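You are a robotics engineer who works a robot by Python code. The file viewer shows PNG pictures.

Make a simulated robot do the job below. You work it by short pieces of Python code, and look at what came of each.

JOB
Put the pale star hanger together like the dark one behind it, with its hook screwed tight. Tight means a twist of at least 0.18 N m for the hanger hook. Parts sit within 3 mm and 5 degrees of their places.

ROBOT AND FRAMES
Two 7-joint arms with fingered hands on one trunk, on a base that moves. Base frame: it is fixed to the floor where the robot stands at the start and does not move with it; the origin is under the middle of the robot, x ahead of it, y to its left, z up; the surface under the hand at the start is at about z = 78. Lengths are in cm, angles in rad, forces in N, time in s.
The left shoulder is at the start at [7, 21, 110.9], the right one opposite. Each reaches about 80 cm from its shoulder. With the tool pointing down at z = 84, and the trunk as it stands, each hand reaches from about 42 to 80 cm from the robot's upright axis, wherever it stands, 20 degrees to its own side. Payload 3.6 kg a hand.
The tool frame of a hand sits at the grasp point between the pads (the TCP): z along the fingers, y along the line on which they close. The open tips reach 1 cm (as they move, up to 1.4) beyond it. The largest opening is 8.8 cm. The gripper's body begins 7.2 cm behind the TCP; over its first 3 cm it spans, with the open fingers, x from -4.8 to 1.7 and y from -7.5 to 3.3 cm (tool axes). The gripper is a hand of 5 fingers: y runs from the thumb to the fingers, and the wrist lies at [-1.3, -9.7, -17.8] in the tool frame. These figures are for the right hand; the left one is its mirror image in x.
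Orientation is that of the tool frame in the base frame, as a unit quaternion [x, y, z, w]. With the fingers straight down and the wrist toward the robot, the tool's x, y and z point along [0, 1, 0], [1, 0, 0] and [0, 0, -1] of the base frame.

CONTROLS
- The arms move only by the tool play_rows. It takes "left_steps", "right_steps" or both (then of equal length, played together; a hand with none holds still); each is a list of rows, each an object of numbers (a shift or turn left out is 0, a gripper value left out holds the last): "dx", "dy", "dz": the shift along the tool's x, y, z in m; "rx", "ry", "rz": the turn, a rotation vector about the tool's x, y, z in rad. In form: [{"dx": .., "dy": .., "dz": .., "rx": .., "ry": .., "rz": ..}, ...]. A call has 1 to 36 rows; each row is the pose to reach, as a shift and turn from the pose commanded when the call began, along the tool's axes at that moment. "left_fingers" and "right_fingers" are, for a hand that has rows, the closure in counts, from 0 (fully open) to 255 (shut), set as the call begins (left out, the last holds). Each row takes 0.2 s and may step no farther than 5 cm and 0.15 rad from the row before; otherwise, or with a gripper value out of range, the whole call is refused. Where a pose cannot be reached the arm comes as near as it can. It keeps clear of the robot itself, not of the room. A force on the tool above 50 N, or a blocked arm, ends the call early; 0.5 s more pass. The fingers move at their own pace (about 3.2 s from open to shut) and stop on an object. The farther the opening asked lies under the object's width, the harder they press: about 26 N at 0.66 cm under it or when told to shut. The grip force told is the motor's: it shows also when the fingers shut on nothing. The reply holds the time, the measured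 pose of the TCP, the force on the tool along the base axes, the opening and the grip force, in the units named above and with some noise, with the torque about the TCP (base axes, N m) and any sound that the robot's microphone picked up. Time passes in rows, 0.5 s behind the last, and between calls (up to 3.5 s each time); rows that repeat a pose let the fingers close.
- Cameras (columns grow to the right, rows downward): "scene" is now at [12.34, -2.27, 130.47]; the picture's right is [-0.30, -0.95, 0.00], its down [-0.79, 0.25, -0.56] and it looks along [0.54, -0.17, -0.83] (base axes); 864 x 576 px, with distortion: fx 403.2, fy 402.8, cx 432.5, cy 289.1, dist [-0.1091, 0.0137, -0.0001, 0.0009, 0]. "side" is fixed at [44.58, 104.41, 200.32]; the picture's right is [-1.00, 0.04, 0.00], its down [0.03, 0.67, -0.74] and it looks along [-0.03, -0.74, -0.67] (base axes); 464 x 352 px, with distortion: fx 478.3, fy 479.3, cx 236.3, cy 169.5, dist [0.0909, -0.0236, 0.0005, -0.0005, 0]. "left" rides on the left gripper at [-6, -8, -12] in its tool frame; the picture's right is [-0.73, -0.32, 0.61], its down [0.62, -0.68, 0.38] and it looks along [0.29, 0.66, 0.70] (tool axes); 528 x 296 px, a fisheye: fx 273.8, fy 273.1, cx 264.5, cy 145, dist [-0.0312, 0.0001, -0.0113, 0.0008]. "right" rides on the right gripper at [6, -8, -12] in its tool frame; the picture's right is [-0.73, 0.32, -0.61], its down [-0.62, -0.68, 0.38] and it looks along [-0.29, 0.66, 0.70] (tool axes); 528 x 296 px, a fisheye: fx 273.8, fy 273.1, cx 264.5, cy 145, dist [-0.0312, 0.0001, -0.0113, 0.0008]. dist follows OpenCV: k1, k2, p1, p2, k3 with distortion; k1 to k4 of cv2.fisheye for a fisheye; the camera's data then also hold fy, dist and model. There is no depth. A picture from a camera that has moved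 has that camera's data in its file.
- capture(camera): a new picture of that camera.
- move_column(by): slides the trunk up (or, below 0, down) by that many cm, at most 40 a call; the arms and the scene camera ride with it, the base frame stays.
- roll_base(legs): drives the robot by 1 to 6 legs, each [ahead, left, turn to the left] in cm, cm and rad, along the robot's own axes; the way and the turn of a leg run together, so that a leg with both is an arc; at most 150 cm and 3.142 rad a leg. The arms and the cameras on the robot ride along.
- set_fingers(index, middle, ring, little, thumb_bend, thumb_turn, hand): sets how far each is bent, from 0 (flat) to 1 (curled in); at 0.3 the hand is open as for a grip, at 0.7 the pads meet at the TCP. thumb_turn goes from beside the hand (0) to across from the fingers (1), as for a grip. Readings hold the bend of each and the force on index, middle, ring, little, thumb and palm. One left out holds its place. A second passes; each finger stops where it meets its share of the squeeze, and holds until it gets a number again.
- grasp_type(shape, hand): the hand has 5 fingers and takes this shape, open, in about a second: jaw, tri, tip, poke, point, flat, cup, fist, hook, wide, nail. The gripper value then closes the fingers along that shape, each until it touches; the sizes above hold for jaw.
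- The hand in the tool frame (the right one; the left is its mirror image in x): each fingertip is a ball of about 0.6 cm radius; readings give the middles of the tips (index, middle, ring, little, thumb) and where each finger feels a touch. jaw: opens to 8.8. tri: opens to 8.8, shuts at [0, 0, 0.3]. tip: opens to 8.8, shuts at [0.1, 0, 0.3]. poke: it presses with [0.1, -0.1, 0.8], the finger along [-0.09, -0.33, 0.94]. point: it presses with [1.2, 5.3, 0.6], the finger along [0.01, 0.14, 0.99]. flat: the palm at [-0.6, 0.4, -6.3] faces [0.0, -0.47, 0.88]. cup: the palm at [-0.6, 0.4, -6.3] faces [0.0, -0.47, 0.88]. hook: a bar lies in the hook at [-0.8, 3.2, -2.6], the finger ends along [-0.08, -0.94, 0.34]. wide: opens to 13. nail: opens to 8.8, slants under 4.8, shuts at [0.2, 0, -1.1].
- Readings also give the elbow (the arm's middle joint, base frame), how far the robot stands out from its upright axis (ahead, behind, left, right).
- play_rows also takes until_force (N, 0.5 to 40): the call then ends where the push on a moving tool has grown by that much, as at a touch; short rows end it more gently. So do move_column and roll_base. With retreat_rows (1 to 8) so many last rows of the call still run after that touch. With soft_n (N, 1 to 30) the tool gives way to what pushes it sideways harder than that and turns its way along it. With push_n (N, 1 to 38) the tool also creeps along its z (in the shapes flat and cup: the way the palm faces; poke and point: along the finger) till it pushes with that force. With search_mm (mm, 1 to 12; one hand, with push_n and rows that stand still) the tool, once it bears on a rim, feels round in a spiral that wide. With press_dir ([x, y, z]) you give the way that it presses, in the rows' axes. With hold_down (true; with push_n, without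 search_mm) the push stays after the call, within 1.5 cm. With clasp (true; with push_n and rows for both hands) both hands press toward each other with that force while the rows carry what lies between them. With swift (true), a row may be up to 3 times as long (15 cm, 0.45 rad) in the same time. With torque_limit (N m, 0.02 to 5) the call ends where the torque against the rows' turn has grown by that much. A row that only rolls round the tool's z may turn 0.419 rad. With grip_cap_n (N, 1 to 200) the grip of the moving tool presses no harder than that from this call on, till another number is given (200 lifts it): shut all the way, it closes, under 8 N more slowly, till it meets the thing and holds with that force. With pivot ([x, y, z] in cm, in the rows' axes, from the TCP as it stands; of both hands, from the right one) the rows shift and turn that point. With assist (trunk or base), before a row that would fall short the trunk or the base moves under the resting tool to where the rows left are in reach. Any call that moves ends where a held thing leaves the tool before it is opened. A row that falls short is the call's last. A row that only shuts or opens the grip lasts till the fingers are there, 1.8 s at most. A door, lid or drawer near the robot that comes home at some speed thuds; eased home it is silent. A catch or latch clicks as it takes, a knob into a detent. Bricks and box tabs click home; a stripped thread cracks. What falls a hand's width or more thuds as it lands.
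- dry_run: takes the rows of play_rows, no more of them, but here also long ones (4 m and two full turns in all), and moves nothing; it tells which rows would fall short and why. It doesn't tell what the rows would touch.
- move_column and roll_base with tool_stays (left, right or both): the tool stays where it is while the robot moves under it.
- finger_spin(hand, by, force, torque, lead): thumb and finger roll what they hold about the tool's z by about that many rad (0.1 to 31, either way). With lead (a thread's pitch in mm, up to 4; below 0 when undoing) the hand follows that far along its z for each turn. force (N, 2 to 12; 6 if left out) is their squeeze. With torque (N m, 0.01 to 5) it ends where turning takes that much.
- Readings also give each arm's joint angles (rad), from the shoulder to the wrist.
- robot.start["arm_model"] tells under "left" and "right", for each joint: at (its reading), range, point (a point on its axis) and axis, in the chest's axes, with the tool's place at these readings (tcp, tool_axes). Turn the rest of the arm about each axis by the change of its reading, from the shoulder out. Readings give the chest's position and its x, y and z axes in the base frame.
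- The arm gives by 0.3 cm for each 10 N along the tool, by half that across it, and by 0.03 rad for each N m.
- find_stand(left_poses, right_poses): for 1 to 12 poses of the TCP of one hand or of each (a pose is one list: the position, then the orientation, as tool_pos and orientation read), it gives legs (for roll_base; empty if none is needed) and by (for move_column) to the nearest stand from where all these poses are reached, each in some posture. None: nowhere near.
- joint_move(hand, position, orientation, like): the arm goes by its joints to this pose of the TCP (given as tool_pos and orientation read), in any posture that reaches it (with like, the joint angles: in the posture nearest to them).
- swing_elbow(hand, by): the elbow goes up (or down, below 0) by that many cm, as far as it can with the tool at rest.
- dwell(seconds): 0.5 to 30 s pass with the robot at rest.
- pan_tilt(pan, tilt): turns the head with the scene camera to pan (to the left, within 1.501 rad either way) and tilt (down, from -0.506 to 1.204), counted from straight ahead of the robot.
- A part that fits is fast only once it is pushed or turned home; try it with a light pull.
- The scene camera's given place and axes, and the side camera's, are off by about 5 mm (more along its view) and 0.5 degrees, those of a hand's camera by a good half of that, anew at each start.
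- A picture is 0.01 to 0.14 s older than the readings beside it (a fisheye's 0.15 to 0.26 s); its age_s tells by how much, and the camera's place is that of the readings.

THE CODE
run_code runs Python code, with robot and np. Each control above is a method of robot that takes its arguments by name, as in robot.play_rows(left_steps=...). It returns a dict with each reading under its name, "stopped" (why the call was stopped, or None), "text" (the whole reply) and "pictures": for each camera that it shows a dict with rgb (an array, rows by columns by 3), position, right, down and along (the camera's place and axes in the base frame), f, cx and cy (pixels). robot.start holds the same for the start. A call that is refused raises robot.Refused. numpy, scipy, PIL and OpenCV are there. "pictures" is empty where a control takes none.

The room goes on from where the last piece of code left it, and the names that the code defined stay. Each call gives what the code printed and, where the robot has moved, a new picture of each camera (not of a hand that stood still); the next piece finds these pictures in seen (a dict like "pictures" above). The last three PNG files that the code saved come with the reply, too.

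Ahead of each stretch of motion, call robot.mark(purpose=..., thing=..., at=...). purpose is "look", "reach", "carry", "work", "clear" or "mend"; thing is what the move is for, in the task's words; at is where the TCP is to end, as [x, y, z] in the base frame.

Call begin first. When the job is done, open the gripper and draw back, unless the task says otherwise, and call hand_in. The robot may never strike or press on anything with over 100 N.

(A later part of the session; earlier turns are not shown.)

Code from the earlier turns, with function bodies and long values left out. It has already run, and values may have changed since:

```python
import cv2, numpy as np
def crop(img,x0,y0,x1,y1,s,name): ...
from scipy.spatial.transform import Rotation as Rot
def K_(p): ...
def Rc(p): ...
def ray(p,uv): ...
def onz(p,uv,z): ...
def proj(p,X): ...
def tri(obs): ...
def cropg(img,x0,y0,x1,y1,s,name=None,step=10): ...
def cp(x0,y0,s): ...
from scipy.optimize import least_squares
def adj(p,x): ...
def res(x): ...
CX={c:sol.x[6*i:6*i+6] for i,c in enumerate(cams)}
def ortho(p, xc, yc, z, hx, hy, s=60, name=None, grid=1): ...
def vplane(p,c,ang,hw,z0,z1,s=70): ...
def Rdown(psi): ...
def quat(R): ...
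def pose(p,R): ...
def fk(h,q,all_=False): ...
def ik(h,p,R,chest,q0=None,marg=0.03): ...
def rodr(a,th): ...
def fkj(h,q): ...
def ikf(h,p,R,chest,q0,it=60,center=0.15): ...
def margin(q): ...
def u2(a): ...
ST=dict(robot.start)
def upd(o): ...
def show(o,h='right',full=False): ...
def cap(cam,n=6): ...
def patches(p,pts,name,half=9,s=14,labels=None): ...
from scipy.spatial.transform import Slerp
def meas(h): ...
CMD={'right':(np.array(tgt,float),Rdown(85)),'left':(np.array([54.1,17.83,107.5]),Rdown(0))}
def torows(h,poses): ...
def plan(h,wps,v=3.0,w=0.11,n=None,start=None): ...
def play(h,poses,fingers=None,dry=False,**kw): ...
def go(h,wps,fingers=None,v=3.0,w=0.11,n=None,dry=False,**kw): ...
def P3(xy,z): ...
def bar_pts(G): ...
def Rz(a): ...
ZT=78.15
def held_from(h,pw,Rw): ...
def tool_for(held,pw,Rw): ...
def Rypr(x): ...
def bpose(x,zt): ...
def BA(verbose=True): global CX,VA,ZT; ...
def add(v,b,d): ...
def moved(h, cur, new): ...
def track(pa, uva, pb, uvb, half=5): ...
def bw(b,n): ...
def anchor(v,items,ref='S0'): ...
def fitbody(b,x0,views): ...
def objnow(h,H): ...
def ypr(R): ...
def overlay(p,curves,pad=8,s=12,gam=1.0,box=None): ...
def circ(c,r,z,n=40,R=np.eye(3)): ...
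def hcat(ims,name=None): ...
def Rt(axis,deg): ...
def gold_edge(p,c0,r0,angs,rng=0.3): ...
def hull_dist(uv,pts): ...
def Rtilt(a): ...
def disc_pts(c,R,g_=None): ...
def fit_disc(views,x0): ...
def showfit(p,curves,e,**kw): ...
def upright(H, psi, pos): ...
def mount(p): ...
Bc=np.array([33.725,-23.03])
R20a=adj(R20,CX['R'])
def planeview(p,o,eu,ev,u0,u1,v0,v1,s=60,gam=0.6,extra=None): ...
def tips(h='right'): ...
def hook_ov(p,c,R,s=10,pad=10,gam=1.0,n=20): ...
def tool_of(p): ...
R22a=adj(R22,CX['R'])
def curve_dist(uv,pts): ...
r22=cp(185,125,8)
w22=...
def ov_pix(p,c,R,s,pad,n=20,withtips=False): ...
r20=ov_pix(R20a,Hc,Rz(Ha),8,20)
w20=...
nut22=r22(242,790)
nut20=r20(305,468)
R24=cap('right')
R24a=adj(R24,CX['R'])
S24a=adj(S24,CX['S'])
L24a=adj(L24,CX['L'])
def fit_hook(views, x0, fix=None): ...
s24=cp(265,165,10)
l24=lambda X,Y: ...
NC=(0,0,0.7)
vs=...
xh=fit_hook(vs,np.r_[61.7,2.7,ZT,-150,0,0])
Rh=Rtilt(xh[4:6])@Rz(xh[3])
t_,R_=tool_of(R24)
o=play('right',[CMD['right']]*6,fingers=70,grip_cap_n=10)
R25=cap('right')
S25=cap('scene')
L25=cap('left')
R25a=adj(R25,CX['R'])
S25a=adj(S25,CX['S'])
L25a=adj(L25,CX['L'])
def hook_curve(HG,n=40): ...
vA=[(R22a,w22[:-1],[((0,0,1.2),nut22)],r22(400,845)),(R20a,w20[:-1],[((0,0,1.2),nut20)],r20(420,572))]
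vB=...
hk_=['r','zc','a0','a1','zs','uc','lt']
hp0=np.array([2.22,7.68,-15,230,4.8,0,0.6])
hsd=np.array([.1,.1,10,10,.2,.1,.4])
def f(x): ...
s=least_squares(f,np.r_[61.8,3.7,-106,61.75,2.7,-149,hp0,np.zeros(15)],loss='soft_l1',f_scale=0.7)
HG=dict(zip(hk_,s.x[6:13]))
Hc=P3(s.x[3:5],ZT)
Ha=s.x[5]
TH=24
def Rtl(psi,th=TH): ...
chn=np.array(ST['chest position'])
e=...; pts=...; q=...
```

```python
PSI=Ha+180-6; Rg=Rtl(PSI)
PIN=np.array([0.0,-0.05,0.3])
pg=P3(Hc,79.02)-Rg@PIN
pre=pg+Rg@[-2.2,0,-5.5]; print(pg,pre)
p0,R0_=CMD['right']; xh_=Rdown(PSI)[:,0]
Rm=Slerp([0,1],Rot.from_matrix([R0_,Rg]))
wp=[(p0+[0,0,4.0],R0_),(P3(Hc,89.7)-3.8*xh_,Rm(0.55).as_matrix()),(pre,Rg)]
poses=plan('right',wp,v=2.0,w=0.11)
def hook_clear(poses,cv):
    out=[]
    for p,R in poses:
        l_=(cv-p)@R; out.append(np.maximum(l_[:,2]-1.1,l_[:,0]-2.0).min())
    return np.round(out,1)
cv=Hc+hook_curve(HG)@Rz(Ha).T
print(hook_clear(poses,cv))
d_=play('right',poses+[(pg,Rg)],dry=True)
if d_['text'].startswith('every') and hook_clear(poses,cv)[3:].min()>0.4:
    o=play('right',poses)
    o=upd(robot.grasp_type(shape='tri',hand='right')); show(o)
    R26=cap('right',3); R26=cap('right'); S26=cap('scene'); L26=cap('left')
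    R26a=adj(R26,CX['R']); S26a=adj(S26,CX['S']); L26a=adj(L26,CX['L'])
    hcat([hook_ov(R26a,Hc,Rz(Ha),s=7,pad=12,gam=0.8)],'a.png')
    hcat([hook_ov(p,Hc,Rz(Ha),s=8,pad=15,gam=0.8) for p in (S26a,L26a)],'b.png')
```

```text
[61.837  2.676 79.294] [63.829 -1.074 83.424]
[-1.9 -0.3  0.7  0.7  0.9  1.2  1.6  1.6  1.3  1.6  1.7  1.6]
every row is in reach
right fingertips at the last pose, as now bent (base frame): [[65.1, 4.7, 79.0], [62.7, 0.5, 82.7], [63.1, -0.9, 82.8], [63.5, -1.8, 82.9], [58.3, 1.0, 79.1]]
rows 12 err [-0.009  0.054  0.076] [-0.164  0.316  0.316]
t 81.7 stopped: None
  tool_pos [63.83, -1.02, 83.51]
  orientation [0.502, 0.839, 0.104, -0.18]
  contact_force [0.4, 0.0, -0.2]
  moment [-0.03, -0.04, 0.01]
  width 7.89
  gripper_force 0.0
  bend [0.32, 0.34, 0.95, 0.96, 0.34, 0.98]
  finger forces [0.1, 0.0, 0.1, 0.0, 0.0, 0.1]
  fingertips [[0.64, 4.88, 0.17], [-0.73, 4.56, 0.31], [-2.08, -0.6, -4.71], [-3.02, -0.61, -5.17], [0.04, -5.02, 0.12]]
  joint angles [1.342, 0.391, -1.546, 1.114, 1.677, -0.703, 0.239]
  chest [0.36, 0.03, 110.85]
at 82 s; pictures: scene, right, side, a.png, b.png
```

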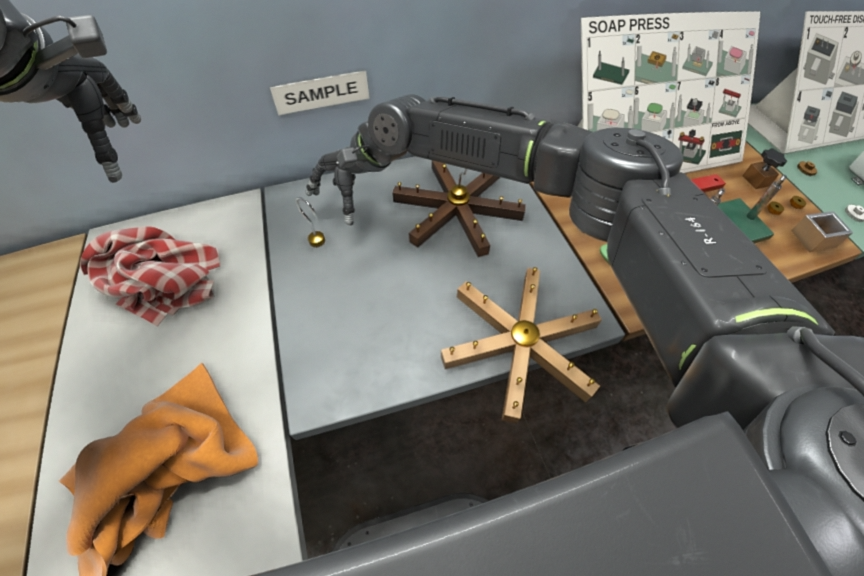

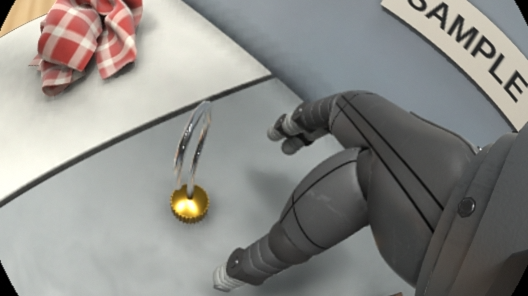

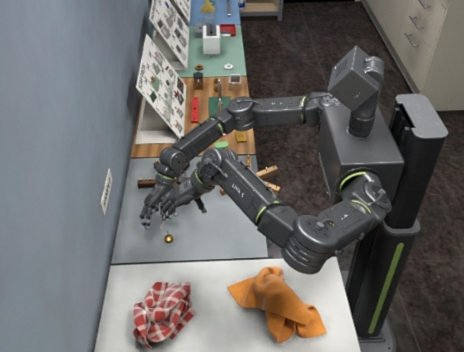

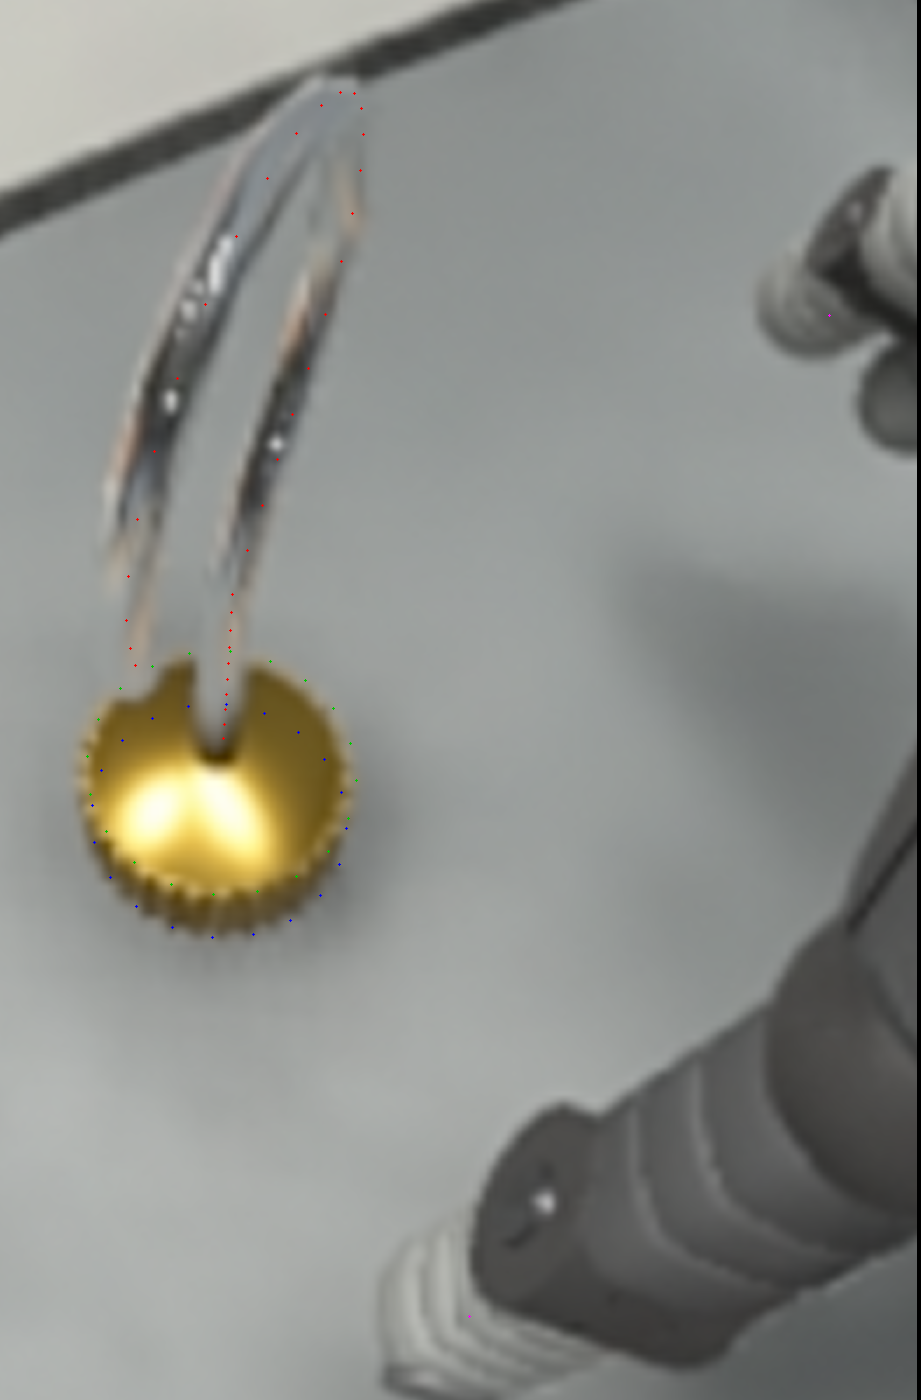

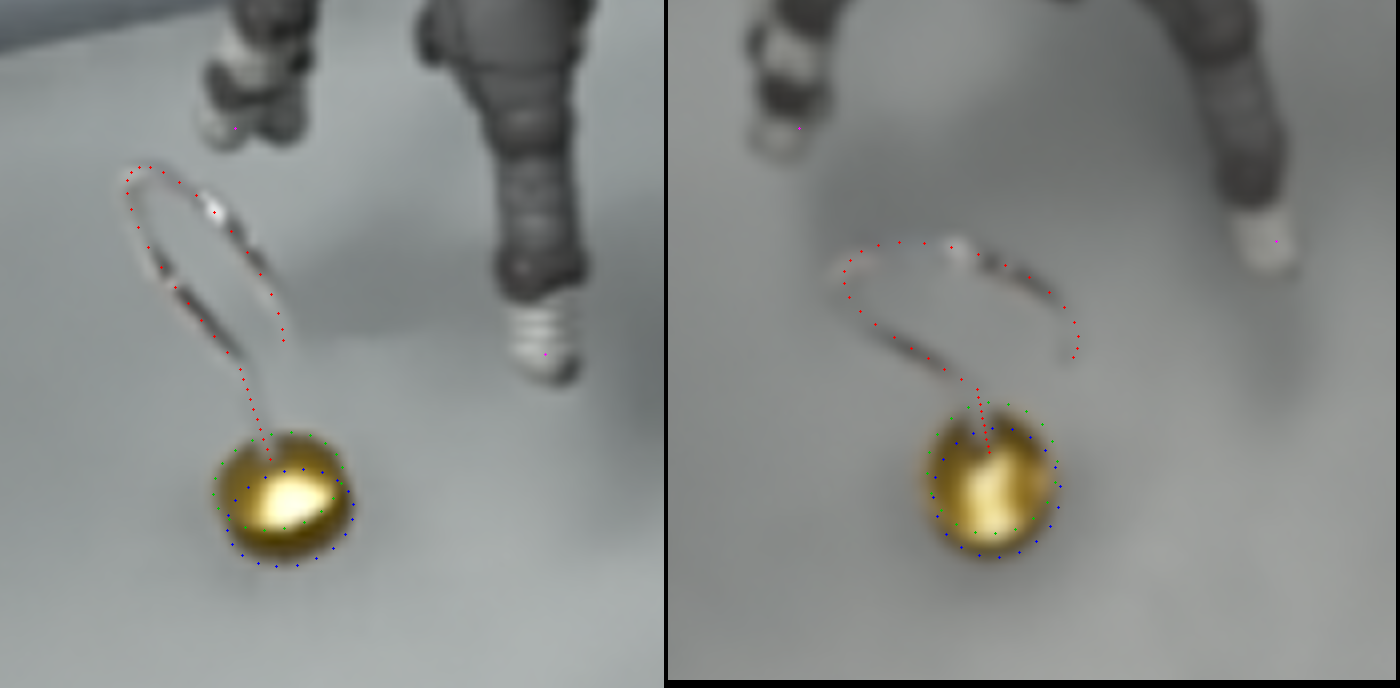

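```python
robot.mark(purpose='reach',thing='hanger hook',at=[float(v) for v in pg])
poses=plan('right',[(pg-1.3*xh_+[0,0,0.8],Rg),(pg-0.6*xh_+[0,0,0.25],Rg)],v=1.0)
print(hook_clear(poses,cv[:35]))
o=play('right',poses,fingers=125,grip_cap_n=10); show(o)
R27=cap('right',3); R27=cap('right'); S27=cap('scene'); L27=cap('left')
R27a=adj(R27,CX['R']); S27a=adj(S27,CX['S']); L27a=adj(L27,CX['L'])
hcat([hook_ov(R27a,Hc,Rz(Ha),s=5,pad=25,gam=0.8)],'a.png')
hcat([hook_ov(p,Hc,Rz(Ha),s=8,pad=25,gam=0.8) for p in (S27a,L27a)],'b.png')
```

```text
[2.2 2.1 1.8 1.5 1.2 0.8 0.6]
rows 7 err [-0.029 -0.036  0.096] [-0.137  0.142  0.341]
t 83.9 stopped: None
  tool_pos [62.09, 2.11, 79.64]
  orientation [0.502, 0.84, 0.105, -0.179]
  contact_force [1.1, 0.4, 0.5]
  moment [0.0, 0.0, 0.02]
  width 4.42
  gripper_force 0.0
  bend [0.5, 0.5, 0.95, 0.96, 0.5, 1.0]
  finger forces [0.0, 0.0, 0.0, 0.0, 0.0, 0.1]
  fingertips [[0.75, 2.74, 0.33], [-0.73, 2.84, 0.2], [-2.1, -0.6, -4.55], [-3.15, -0.69, -5.06], [0.02, -2.93, 0.24]]
  joint angles [1.304, 0.337, -1.625, 1.126, 1.607, -0.602, 0.339]
  chest [0.36, 0.05, 110.84]
  * right joints allow a turn about the tool's z of [1.571, -0.698]
at 84 s; pictures: scene, right, side, a.png, b.png
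```

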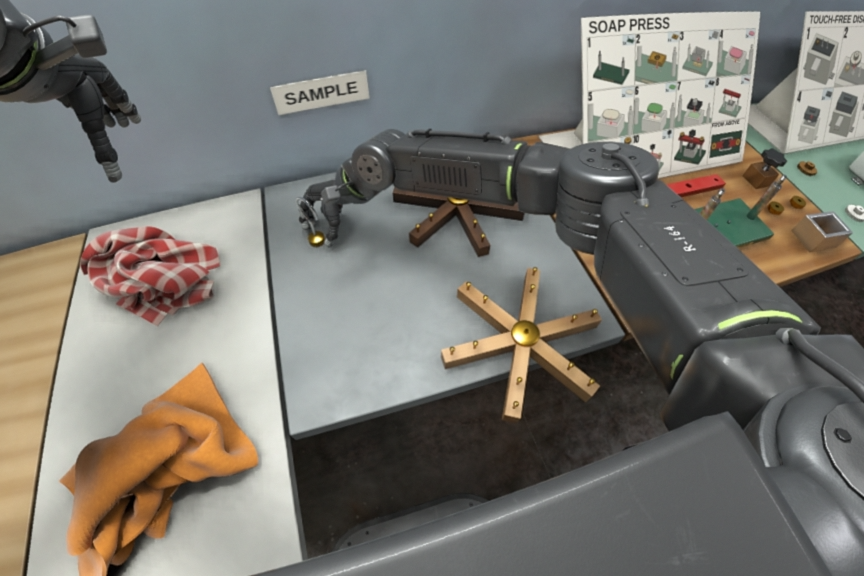

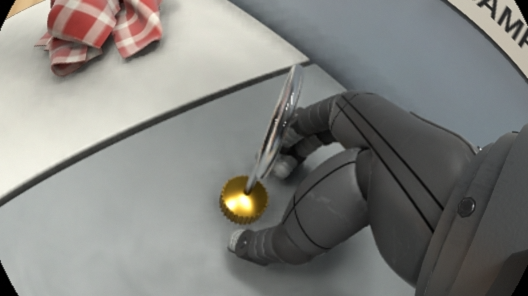

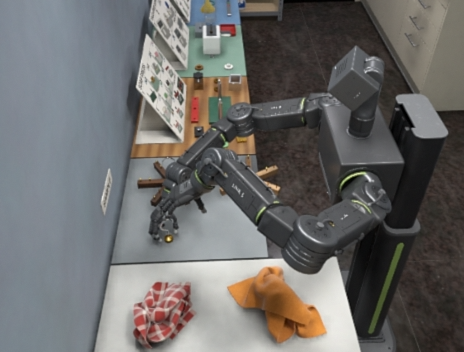

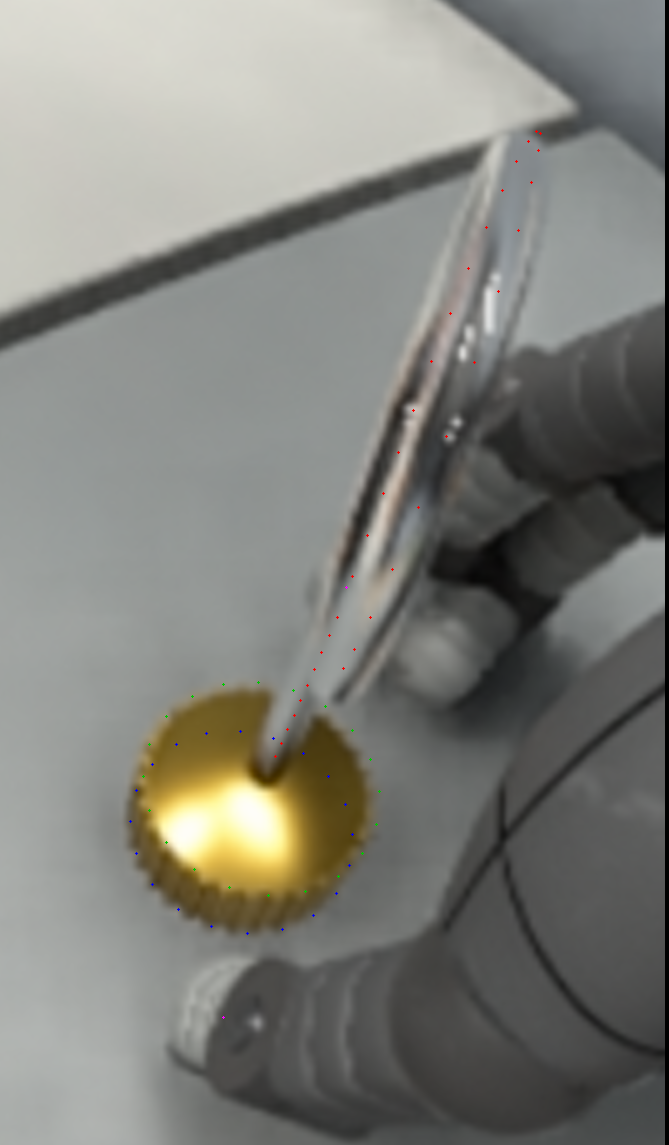

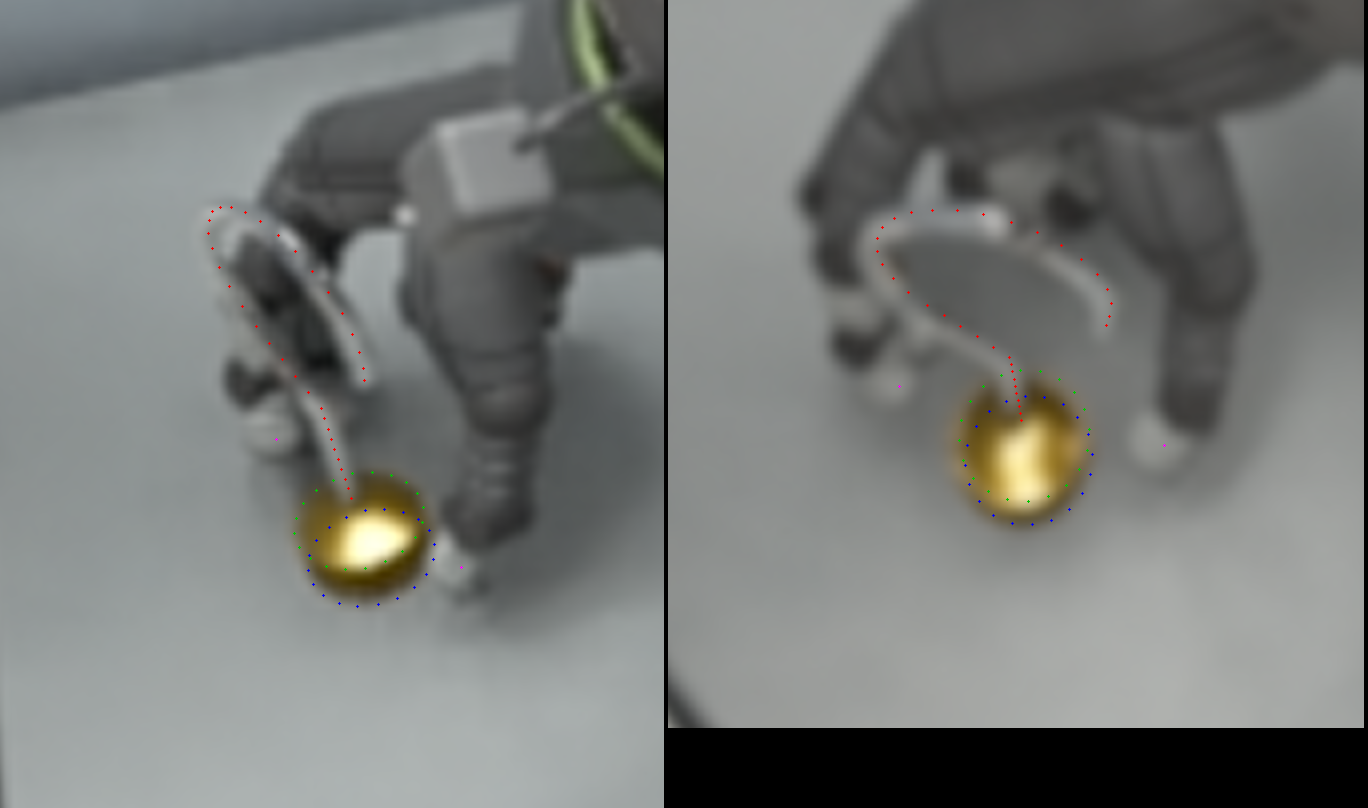

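```python
TH=22; Rg=Rtl(PSI,TH)
pg=P3(Hc,78.98)-Rg@PIN+0.05*xh_
poses=[(pg-0.3*xh_+[0,0,0.3],Rtl(PSI,23)),(pg+[0,0,0.25],Rg),(pg+[0,0,0.1],Rg),(pg,Rg),(pg-[0,0,0.1],Rg),(pg-[0,0,0.18],Rg)]
o=play('right',poses,until_force=1.5); show(o); print(tips())
R28=cap('right'); S28=cap('scene'); L28=cap('left')
R28a=adj(R28,CX['R']); S28a=adj(S28,CX['S']); L28a=adj(L28,CX['L'])
print(tool_of(R28)[0],pg)
hcat([hook_ov(R28a,Hc,Rz(Ha),s=5,pad=35,gam=0.8)],'a.png')
hcat([hook_ov(p,Hc,Rz(Ha),s=8,pad=25,gam=0.8) for p in (S28a,L28a)],'b.png')
```

```text
rows 6 err [0.091 0.151 0.282] [-0.228  0.312  0.194]
t 85.8 stopped: stopped in row 6 (right hand): the force on the tool changed by as much as was asked; the commanded pose now lies on the row's line, as far along as the tool got
  tool_pos [61.9, 2.88, 79.36]
  orientation [0.505, 0.842, 0.095, -0.165]
  contact_force [-0.3, -0.3, -0.3]
  moment [-0.02, -0.02, 0.01]
  width 4.46
  gripper_force 0.1
  bend [0.5, 0.5, 0.95, 0.96, 0.5, 1.0]
  finger forces [0.0, 0.3, 0.1, 0.0, 0.0, 0.0]
  fingertips [[0.75, 2.74, 0.33], [-0.73, 2.84, 0.2], [-2.1, -0.6, -4.55], [-3.15, -0.69, -5.06], [0.02, -2.93, 0.24]]
  joint angles [1.319, 0.321, -1.656, 1.14, 1.543, -0.595, 0.408]
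  chest [0.35, 0.05, 110.83]
  * right_touch [None, [-1.09, 2.83, 1.01], None, None, None]
  * right joints allow a turn about the tool's z of [1.571, -0.698]
  * stopped in row 6 (right hand) the force on the tool changed by as much as was asked; the commanded pose now lies on the row's line, as far along as the tool got
[[63.929  4.895 79.316]
 [64.685  3.688 78.883]
 [63.113 -0.609 82.799]
 [63.584 -1.678 82.881]
 [59.265  1.592 79.164]]
[61.879  2.72  79.295] [61.809  2.729 79.258]
at 86 s; pictures: scene, right, side, a.png, b.png
```

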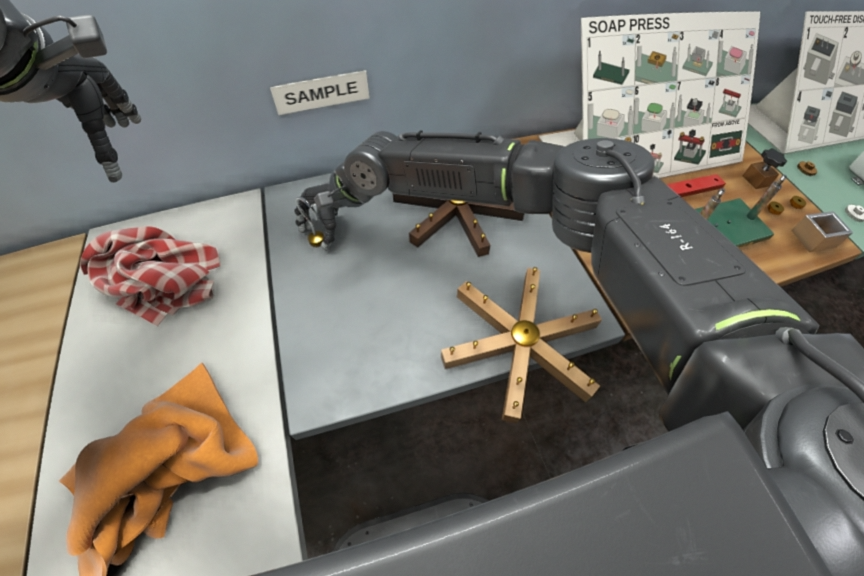

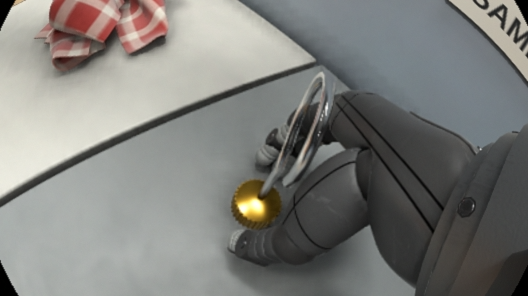

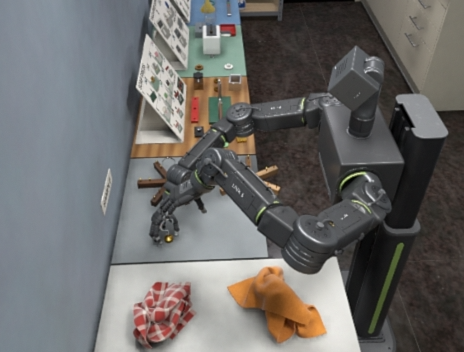

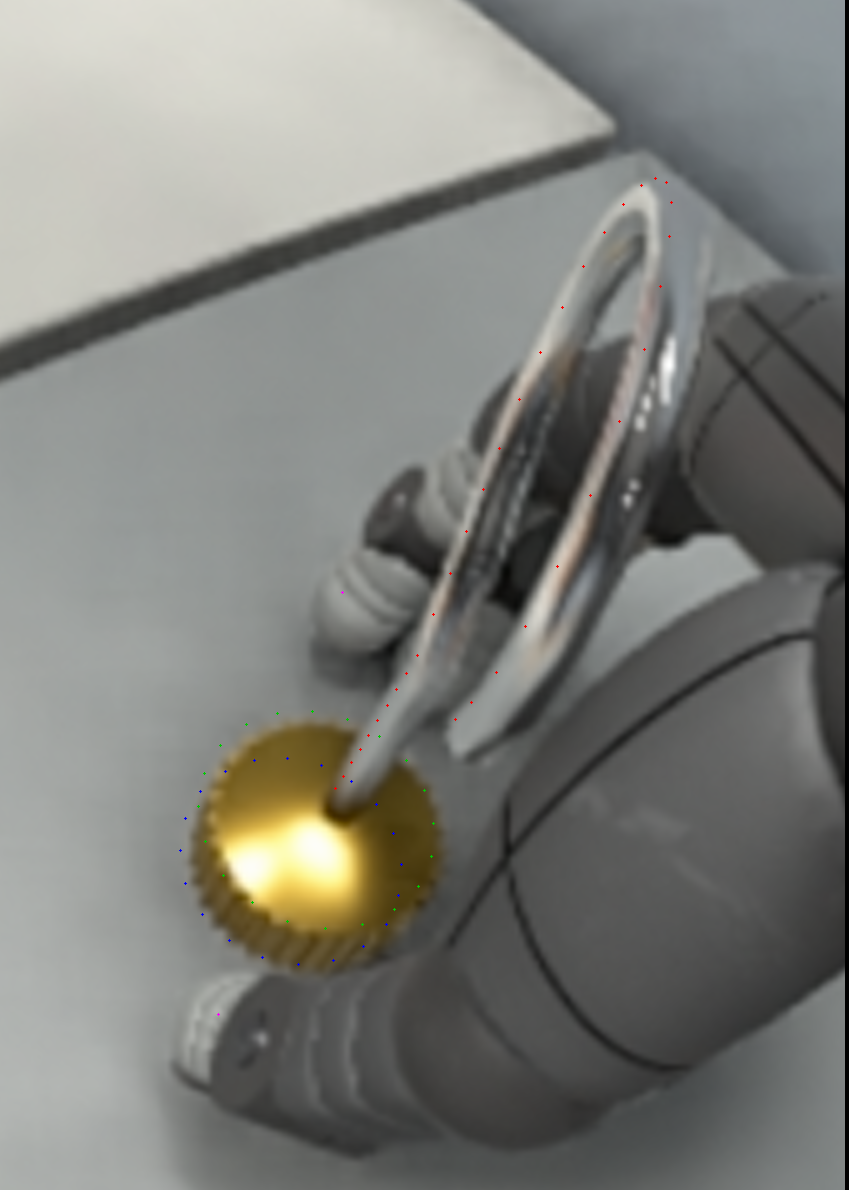

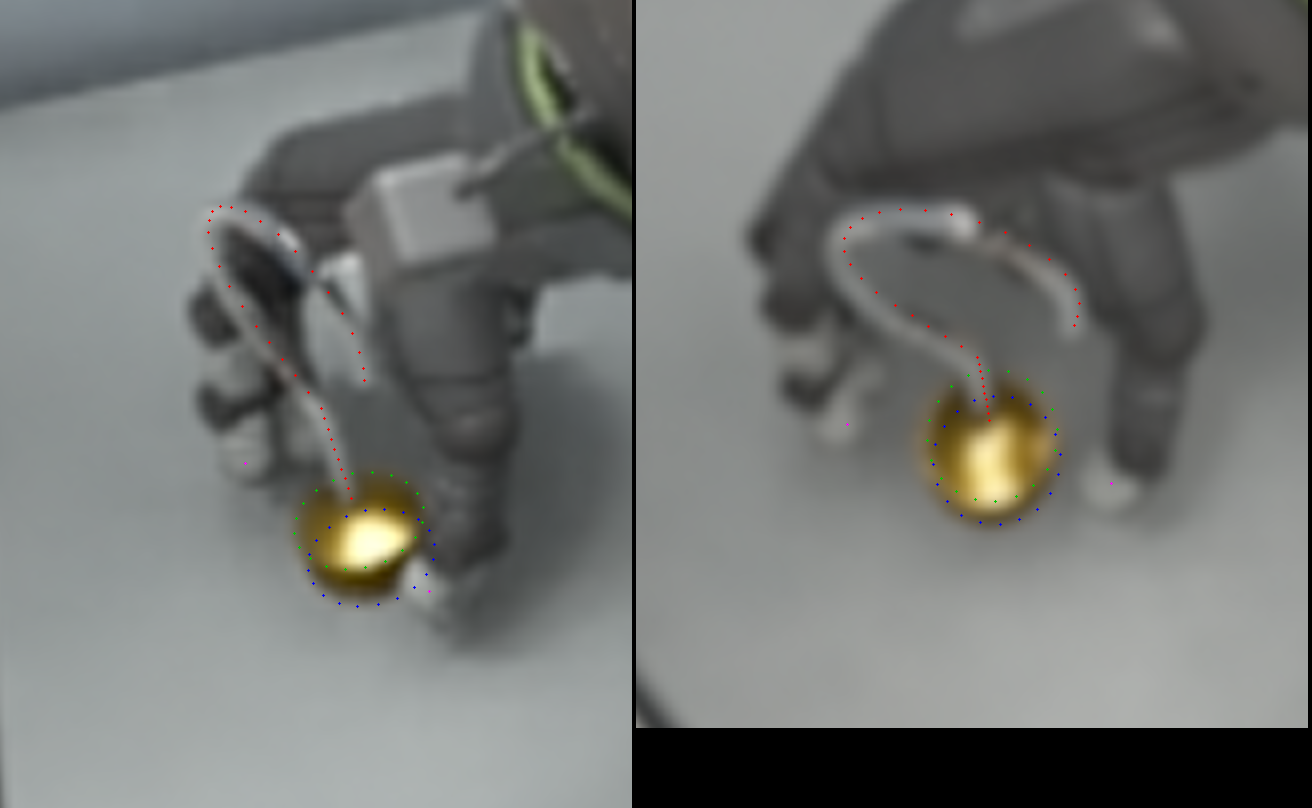

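```python
p0,R0_=CMD['right']
o=play('right',[(p0-0.1*xh_,R0_)]*6,fingers=255,grip_cap_n=8); show(o); print(tips())
R29=cap('right',2); R29=cap('right'); S29=cap('scene'); L29=cap('left')
R29a=adj(R29,CX['R']); S29a=adj(S29,CX['S']); L29a=adj(L29,CX['L'])
hcat([hook_ov(R29a,Hc,Rz(Ha),s=5,pad=35,gam=0.8)],'a.png')
hcat([hook_ov(p,Hc,Rz(Ha),s=8,pad=25,gam=0.8) for p in (S29a,L29a)],'b.png')
```

```text
rows 6 err [-0.097 -0.182 -0.08 ] [-0.131  0.254  0.175]
t 88.5 stopped: None
  tool_pos [61.85, 2.61, 79.28]
  orientation [0.505, 0.842, 0.096, -0.165]
  contact_force [0.2, -0.1, 0.2]
  moment [0.01, -0.01, -0.01]
  width 2.12
  gripper_force 7.5
  bend [0.62, 0.61, 1.0, 1.0, 0.58, 1.0]
  finger forces [2.9, 3.4, 0.0, 0.1, 5.9, 0.0]
  fingertips [[0.7, 1.42, 0.29], [-0.72, 1.63, 0.27], [-2.14, -0.46, -5.45], [-3.04, -0.57, -5.91], [-0.01, -1.91, 0.27]]
  joint angles [1.319, 0.323, -1.656, 1.143, 1.543, -0.595, 0.408]
  chest [0.36, 0.05, 110.84]
  * left_mean force [0.26, 0.12, -0.14]
  * right_mean force [0.06, 0.2, -0.04]
  * right_touch [[0.62, 1.04, 0.3], [-0.59, 1.27, 0.25], None, None, [-0.18, -1.41, 0.26]]
  * right joints allow a turn about the tool's z of [1.571, -0.698]
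[[62.745  3.948 79.266]
 [63.552  2.878 78.752]
 [63.362 -1.147 83.533]
 [63.741 -2.086 83.623]
 [60.121  1.789 79.035]]
at 88 s; pictures: scene, right, side, a.png, b.png
```

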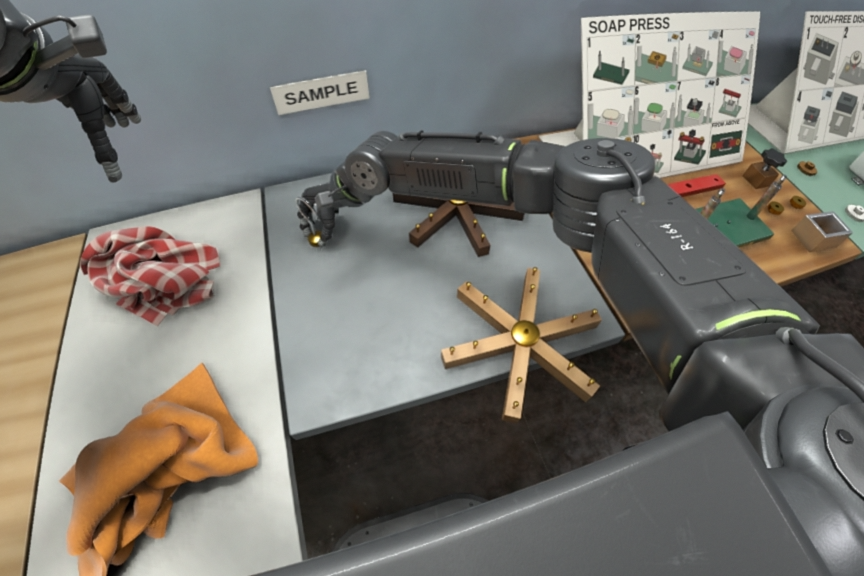

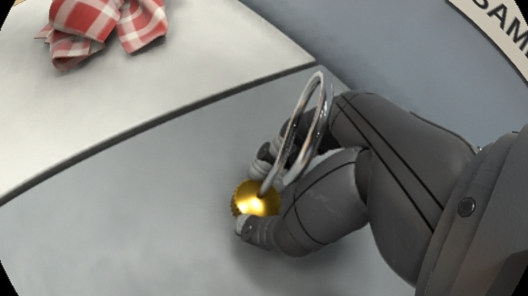

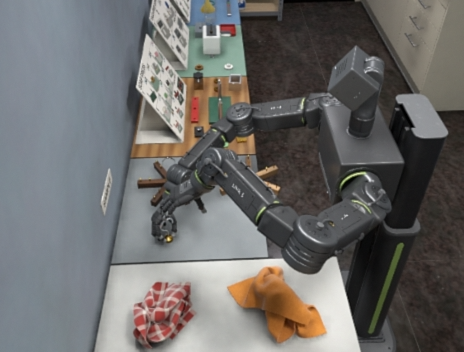

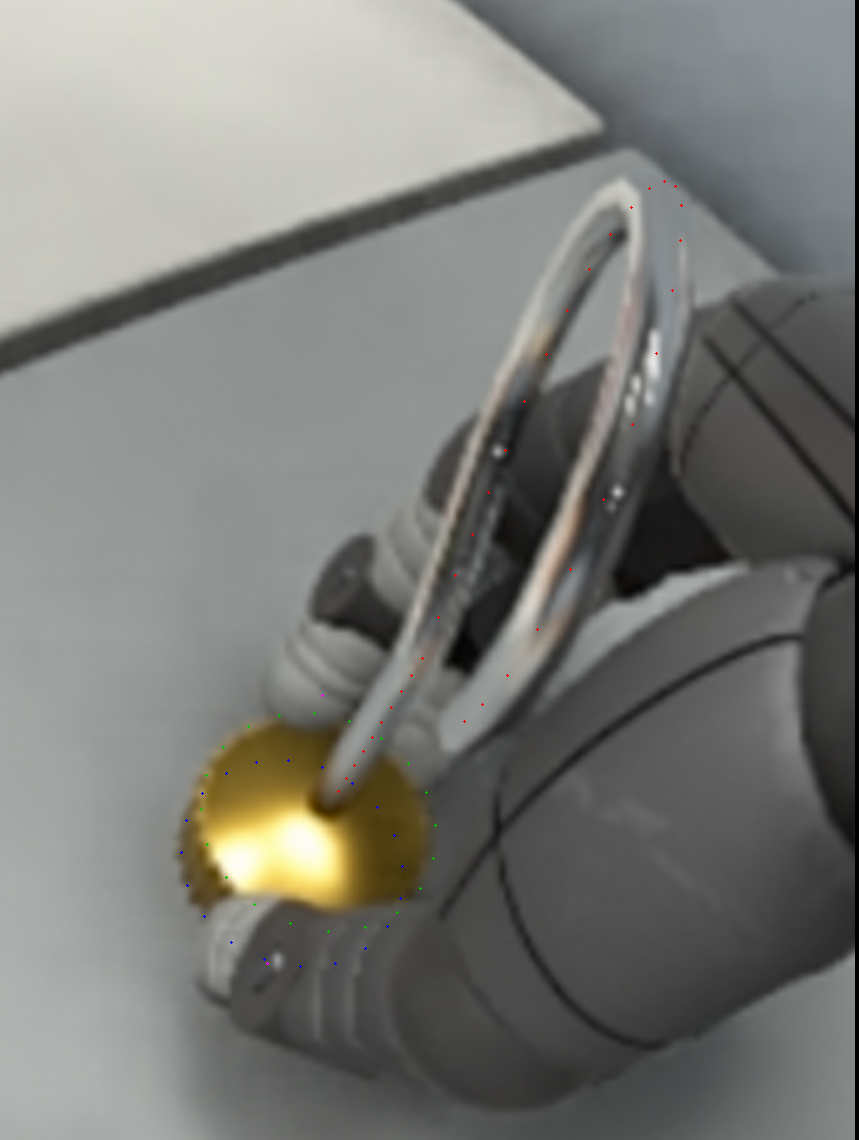

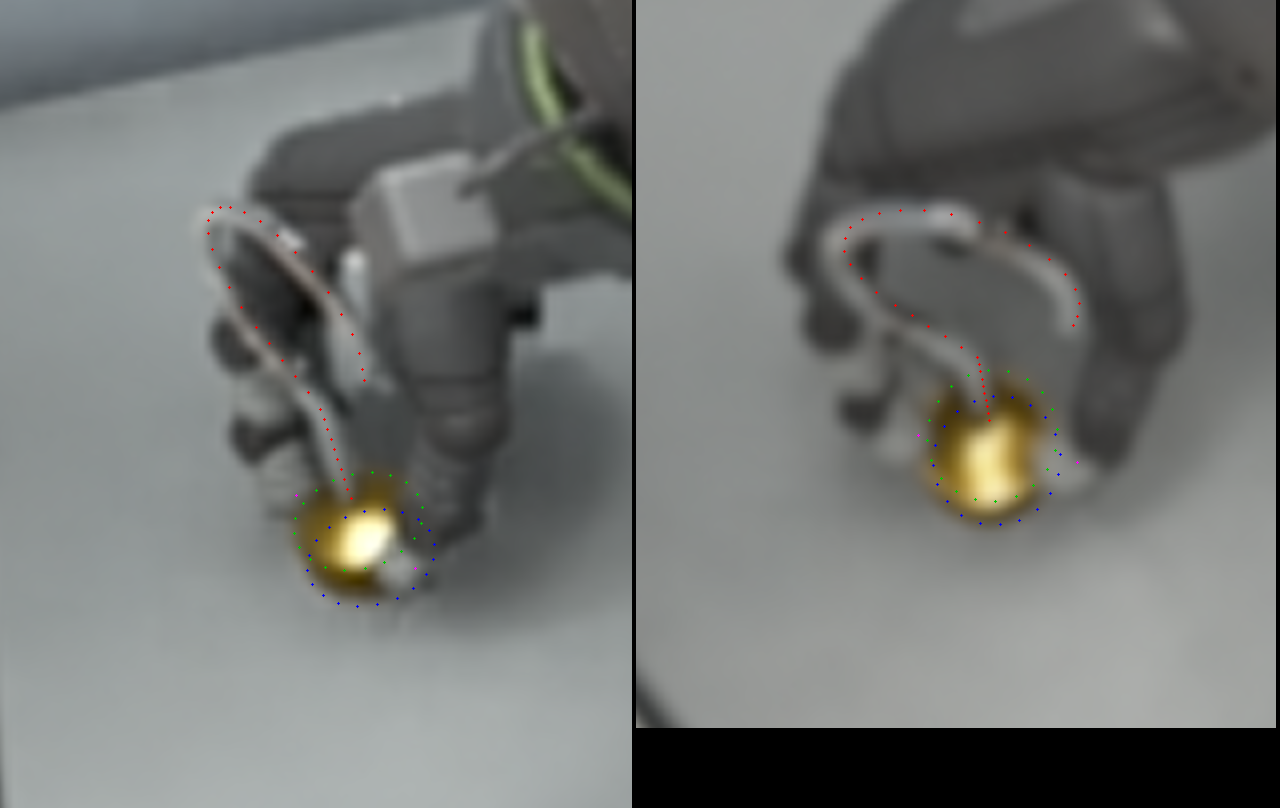

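```python
robot.mark(purpose='carry',thing='hanger hook',at=[float(Bc[0]),float(Bc[1]),82.8])
p0,R0_=CMD['right']
o=play('right',[(p0+[0,0,z],R0_) for z in (0.25,0.75,1.4)]); show(o)
R30=cap('right',2); R30=cap('right'); S30=cap('scene'); L30=cap('left')
hcat([cropg(255*(p['f32']/255)**0.8,215,60,355,260,5) for p in (R29,R30)],'a.png')
```

```text
rows 3 err [-0.067 -0.112 -0.15 ] [-0.016  0.185  0.253]
t 89.6 stopped: None
  tool_pos [61.88, 2.68, 80.61]
  orientation [0.504, 0.842, 0.097, -0.165]
  contact_force [-1.0, -0.4, -1.6]
  moment [-0.02, 0.02, -0.01]
  width 2.27
  gripper_force 8.3
  bend [0.63, 0.62, 1.0, 1.0, 0.58, 1.0]
  finger forces [3.3, 3.6, 0.0, 0.0, 6.8, 0.0]
  fingertips [[0.7, 1.42, 0.29], [-0.82, 1.6, 0.34], [-2.09, -0.34, -5.51], [-3.04, -0.57, -5.91], [-0.01, -1.91, 0.27]]
  joint angles [1.342, 0.333, -1.648, 1.168, 1.538, -0.618, 0.429]
  chest [0.37, 0.04, 110.84]
  * right_touch [[0.57, 1.16, 0.28], [-0.59, 1.18, 0.31], None, None, [-0.07, -1.37, 0.17]]
  * right joints allow a turn about the tool's z of [1.571, -0.873]
at 90 s; pictures: scene, right, side, a.png
```

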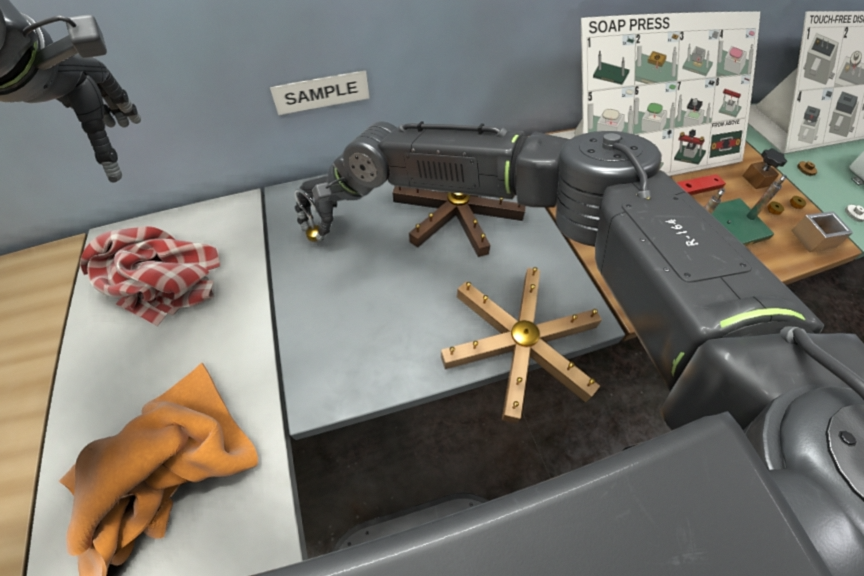

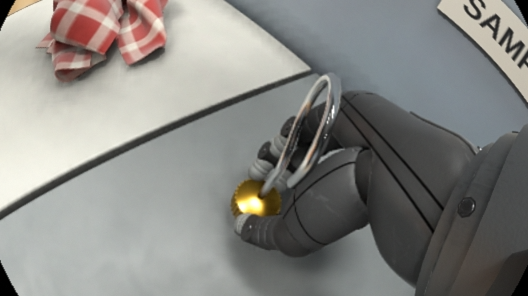

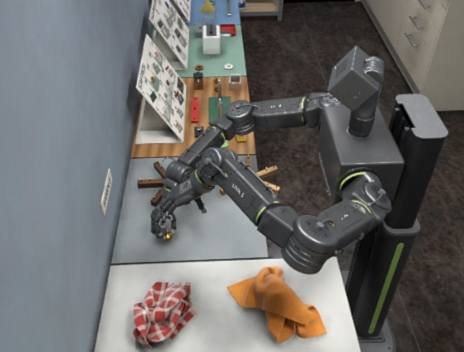

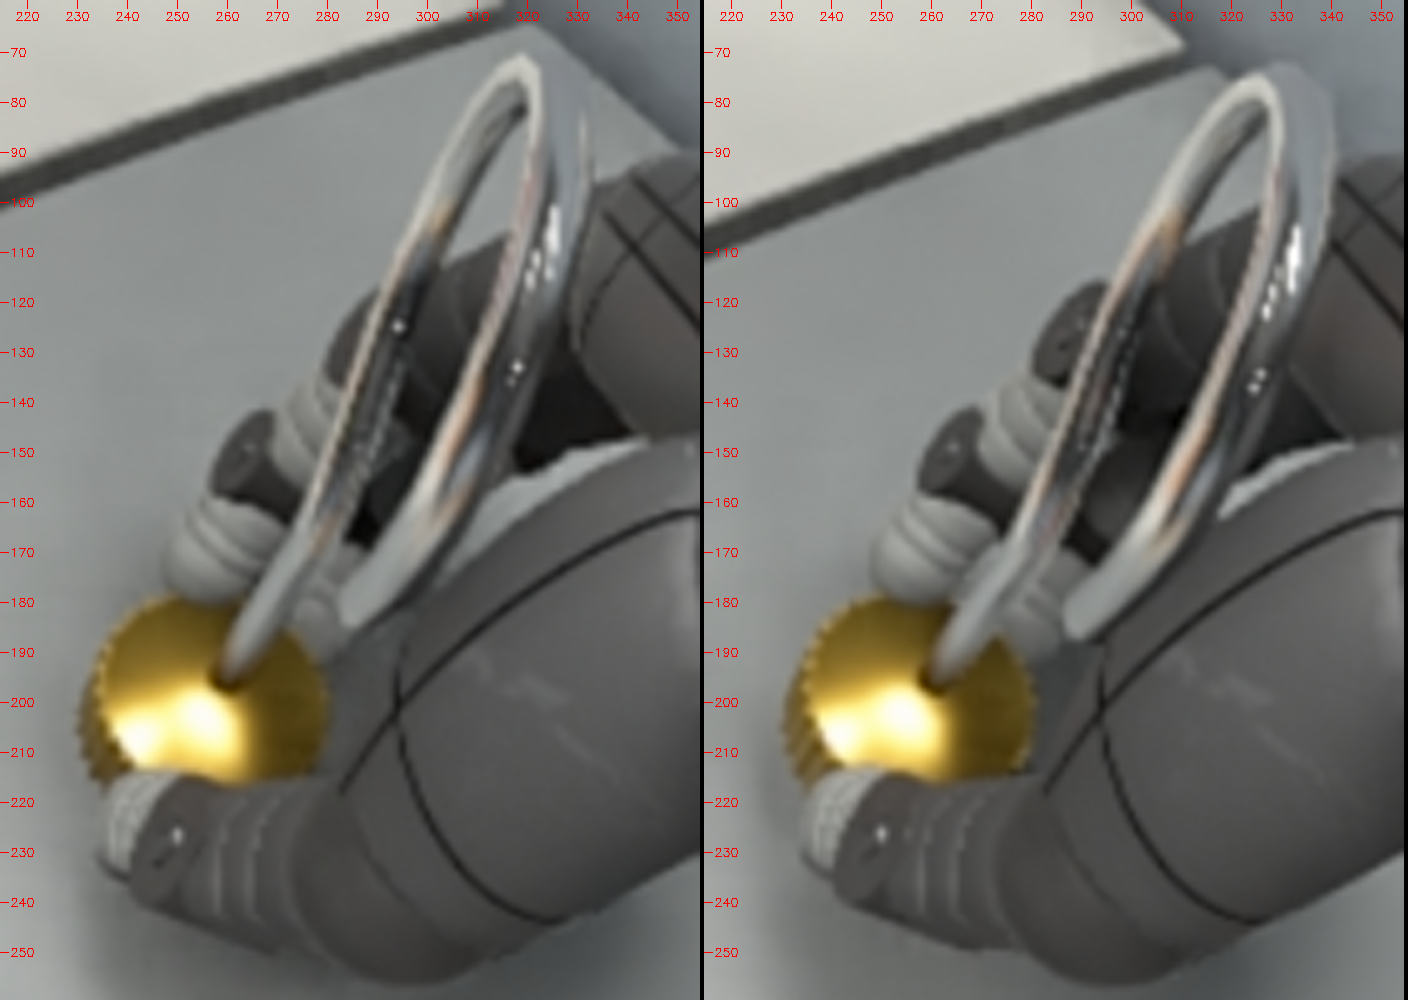

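```python
r29=cp(215,60,5); r30=lambda X,Y:r29(X-704,Y)
RN=1.36
def fit_hook(views,x0,fix=None):
    cv=hook_curve(HG,40)
    def f(x):
        R=Rtilt(x[4:6])@Rz(x[3]); out=[]
        for v in views:
            p=v['p']; uv=proj(p,x[:3]+cv@R.T); k=v.get('k',1)
            if 'w' in v: out+=list(0.6*k*curve_dist(uv,v['w']))
            if 'tip' in v: out+=list(0.5*k*(uv[0]-v['tip']))
            if 'neck' in v: out+=list(k*(proj(p,x[:3]+R@[0,0,HG.get('zn',1.75)])[0]-v['neck']))
            if 'rim' in v: out+=list(1.5*k*hull_dist(proj(p,np.vstack([circ(x[:3],RN,0,48,R),circ(x[:3],RN,1.2,48,R)])),np.array(v['rim'])))
        if fix is not None: out+=list(fix(x))
        return np.array(out)
    s=least_squares(f,x0,loss='soft_l1',f_scale=0.7,x_scale=[.1,.1,.1,1,1,1]); print('hook',s.x,'rms',s.fun.std().round(2)); return s.x
v29=dict(p=R29a,w=[r29(*q) for q in [(260,615),(305,540),(345,440),(385,330),(430,220),(480,115),(525,62),(560,120),(553,230),(515,370),(460,480),(410,555)]],tip=r29(368,608),neck=r29(229,673),
  rim=[r29(*q) for q in [(79,725),(84,685),(104,640),(150,600),(327,700),(320,745),(312,655),(90,775)]])
x29=fit_hook([v29],np.r_[Hc,Ha,0,0])
R30a=adj(R30,CX['R'])
v30=dict(p=R30a,w=[r30(*q) for q in [(972,615),(1022,545),(1065,440),(1108,330),(1155,230),(1215,125),(1268,72),(1305,130),(1295,245),(1255,380),(1192,495),(1140,565)]],tip=r30(1093,618),neck=r30(936,675),
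  rim=[r30(*q) for q in [(783,725),(789,685),(809,640),(855,601),(1033,700),(1026,745),(1018,655),(794,775)]])
x30=fit_hook([v30],np.r_[Hc+[0,0,1.3],Ha,0,0])
def held_cam(p,pw,Rw):
    t_,R_=tool_of(p); return R_.T@(pw-t_),R_.T@Rw
def hpose(x): return np.array(x[:3]),Rtilt(x[4:6])@Rz(x[3])
H29=held_cam(R29,*hpose(x29)); HH=held_cam(R30,*hpose(x30)); print(H29[0],HH[0])
def at_hook(H,yaw,pos): return tool_for(H,np.array(pos),Rz(yaw))
y0=x30[3]; Y1=y0+118
pf,Rf=at_hook(HH,Y1,P3(Bc,82.7))
wp=[at_hook(HH,y0+5,(59.5,1.5,83.5)),at_hook(HH,y0+40,(47,-7,85)),at_hook(HH,y0+105,(35,-21,84.5)),(pf,Rf)]
poses=plan('right',wp,v=2.2,w=0.11)
turn=[at_hook(HH,Y1-a,P3(Bc,81.3)) for a in range(0,141,20)]
print(len(poses))
d_=play('right',poses[1::2]+turn,dry=True)
```

```text
hook [  61.707    2.832   77.871 -142.531    0.204   -0.385] rms 0.38
hook [  61.857    2.816   79.444 -143.329    1.626    0.481] rms 0.4
[-0.479 -0.072  1.307] [-0.459 -0.087  1.273]
25
every row is in reach
right fingertips at the last pose, as now bent (base frame): [[35.1, -22.3, 82.7], [35.4, -23.6, 82.2], [34.0, -27.0, 87.2], [33.9, -28.1, 87.3], [31.9, -23.3, 82.6]]
at 90 s; pictures: scene, side
```

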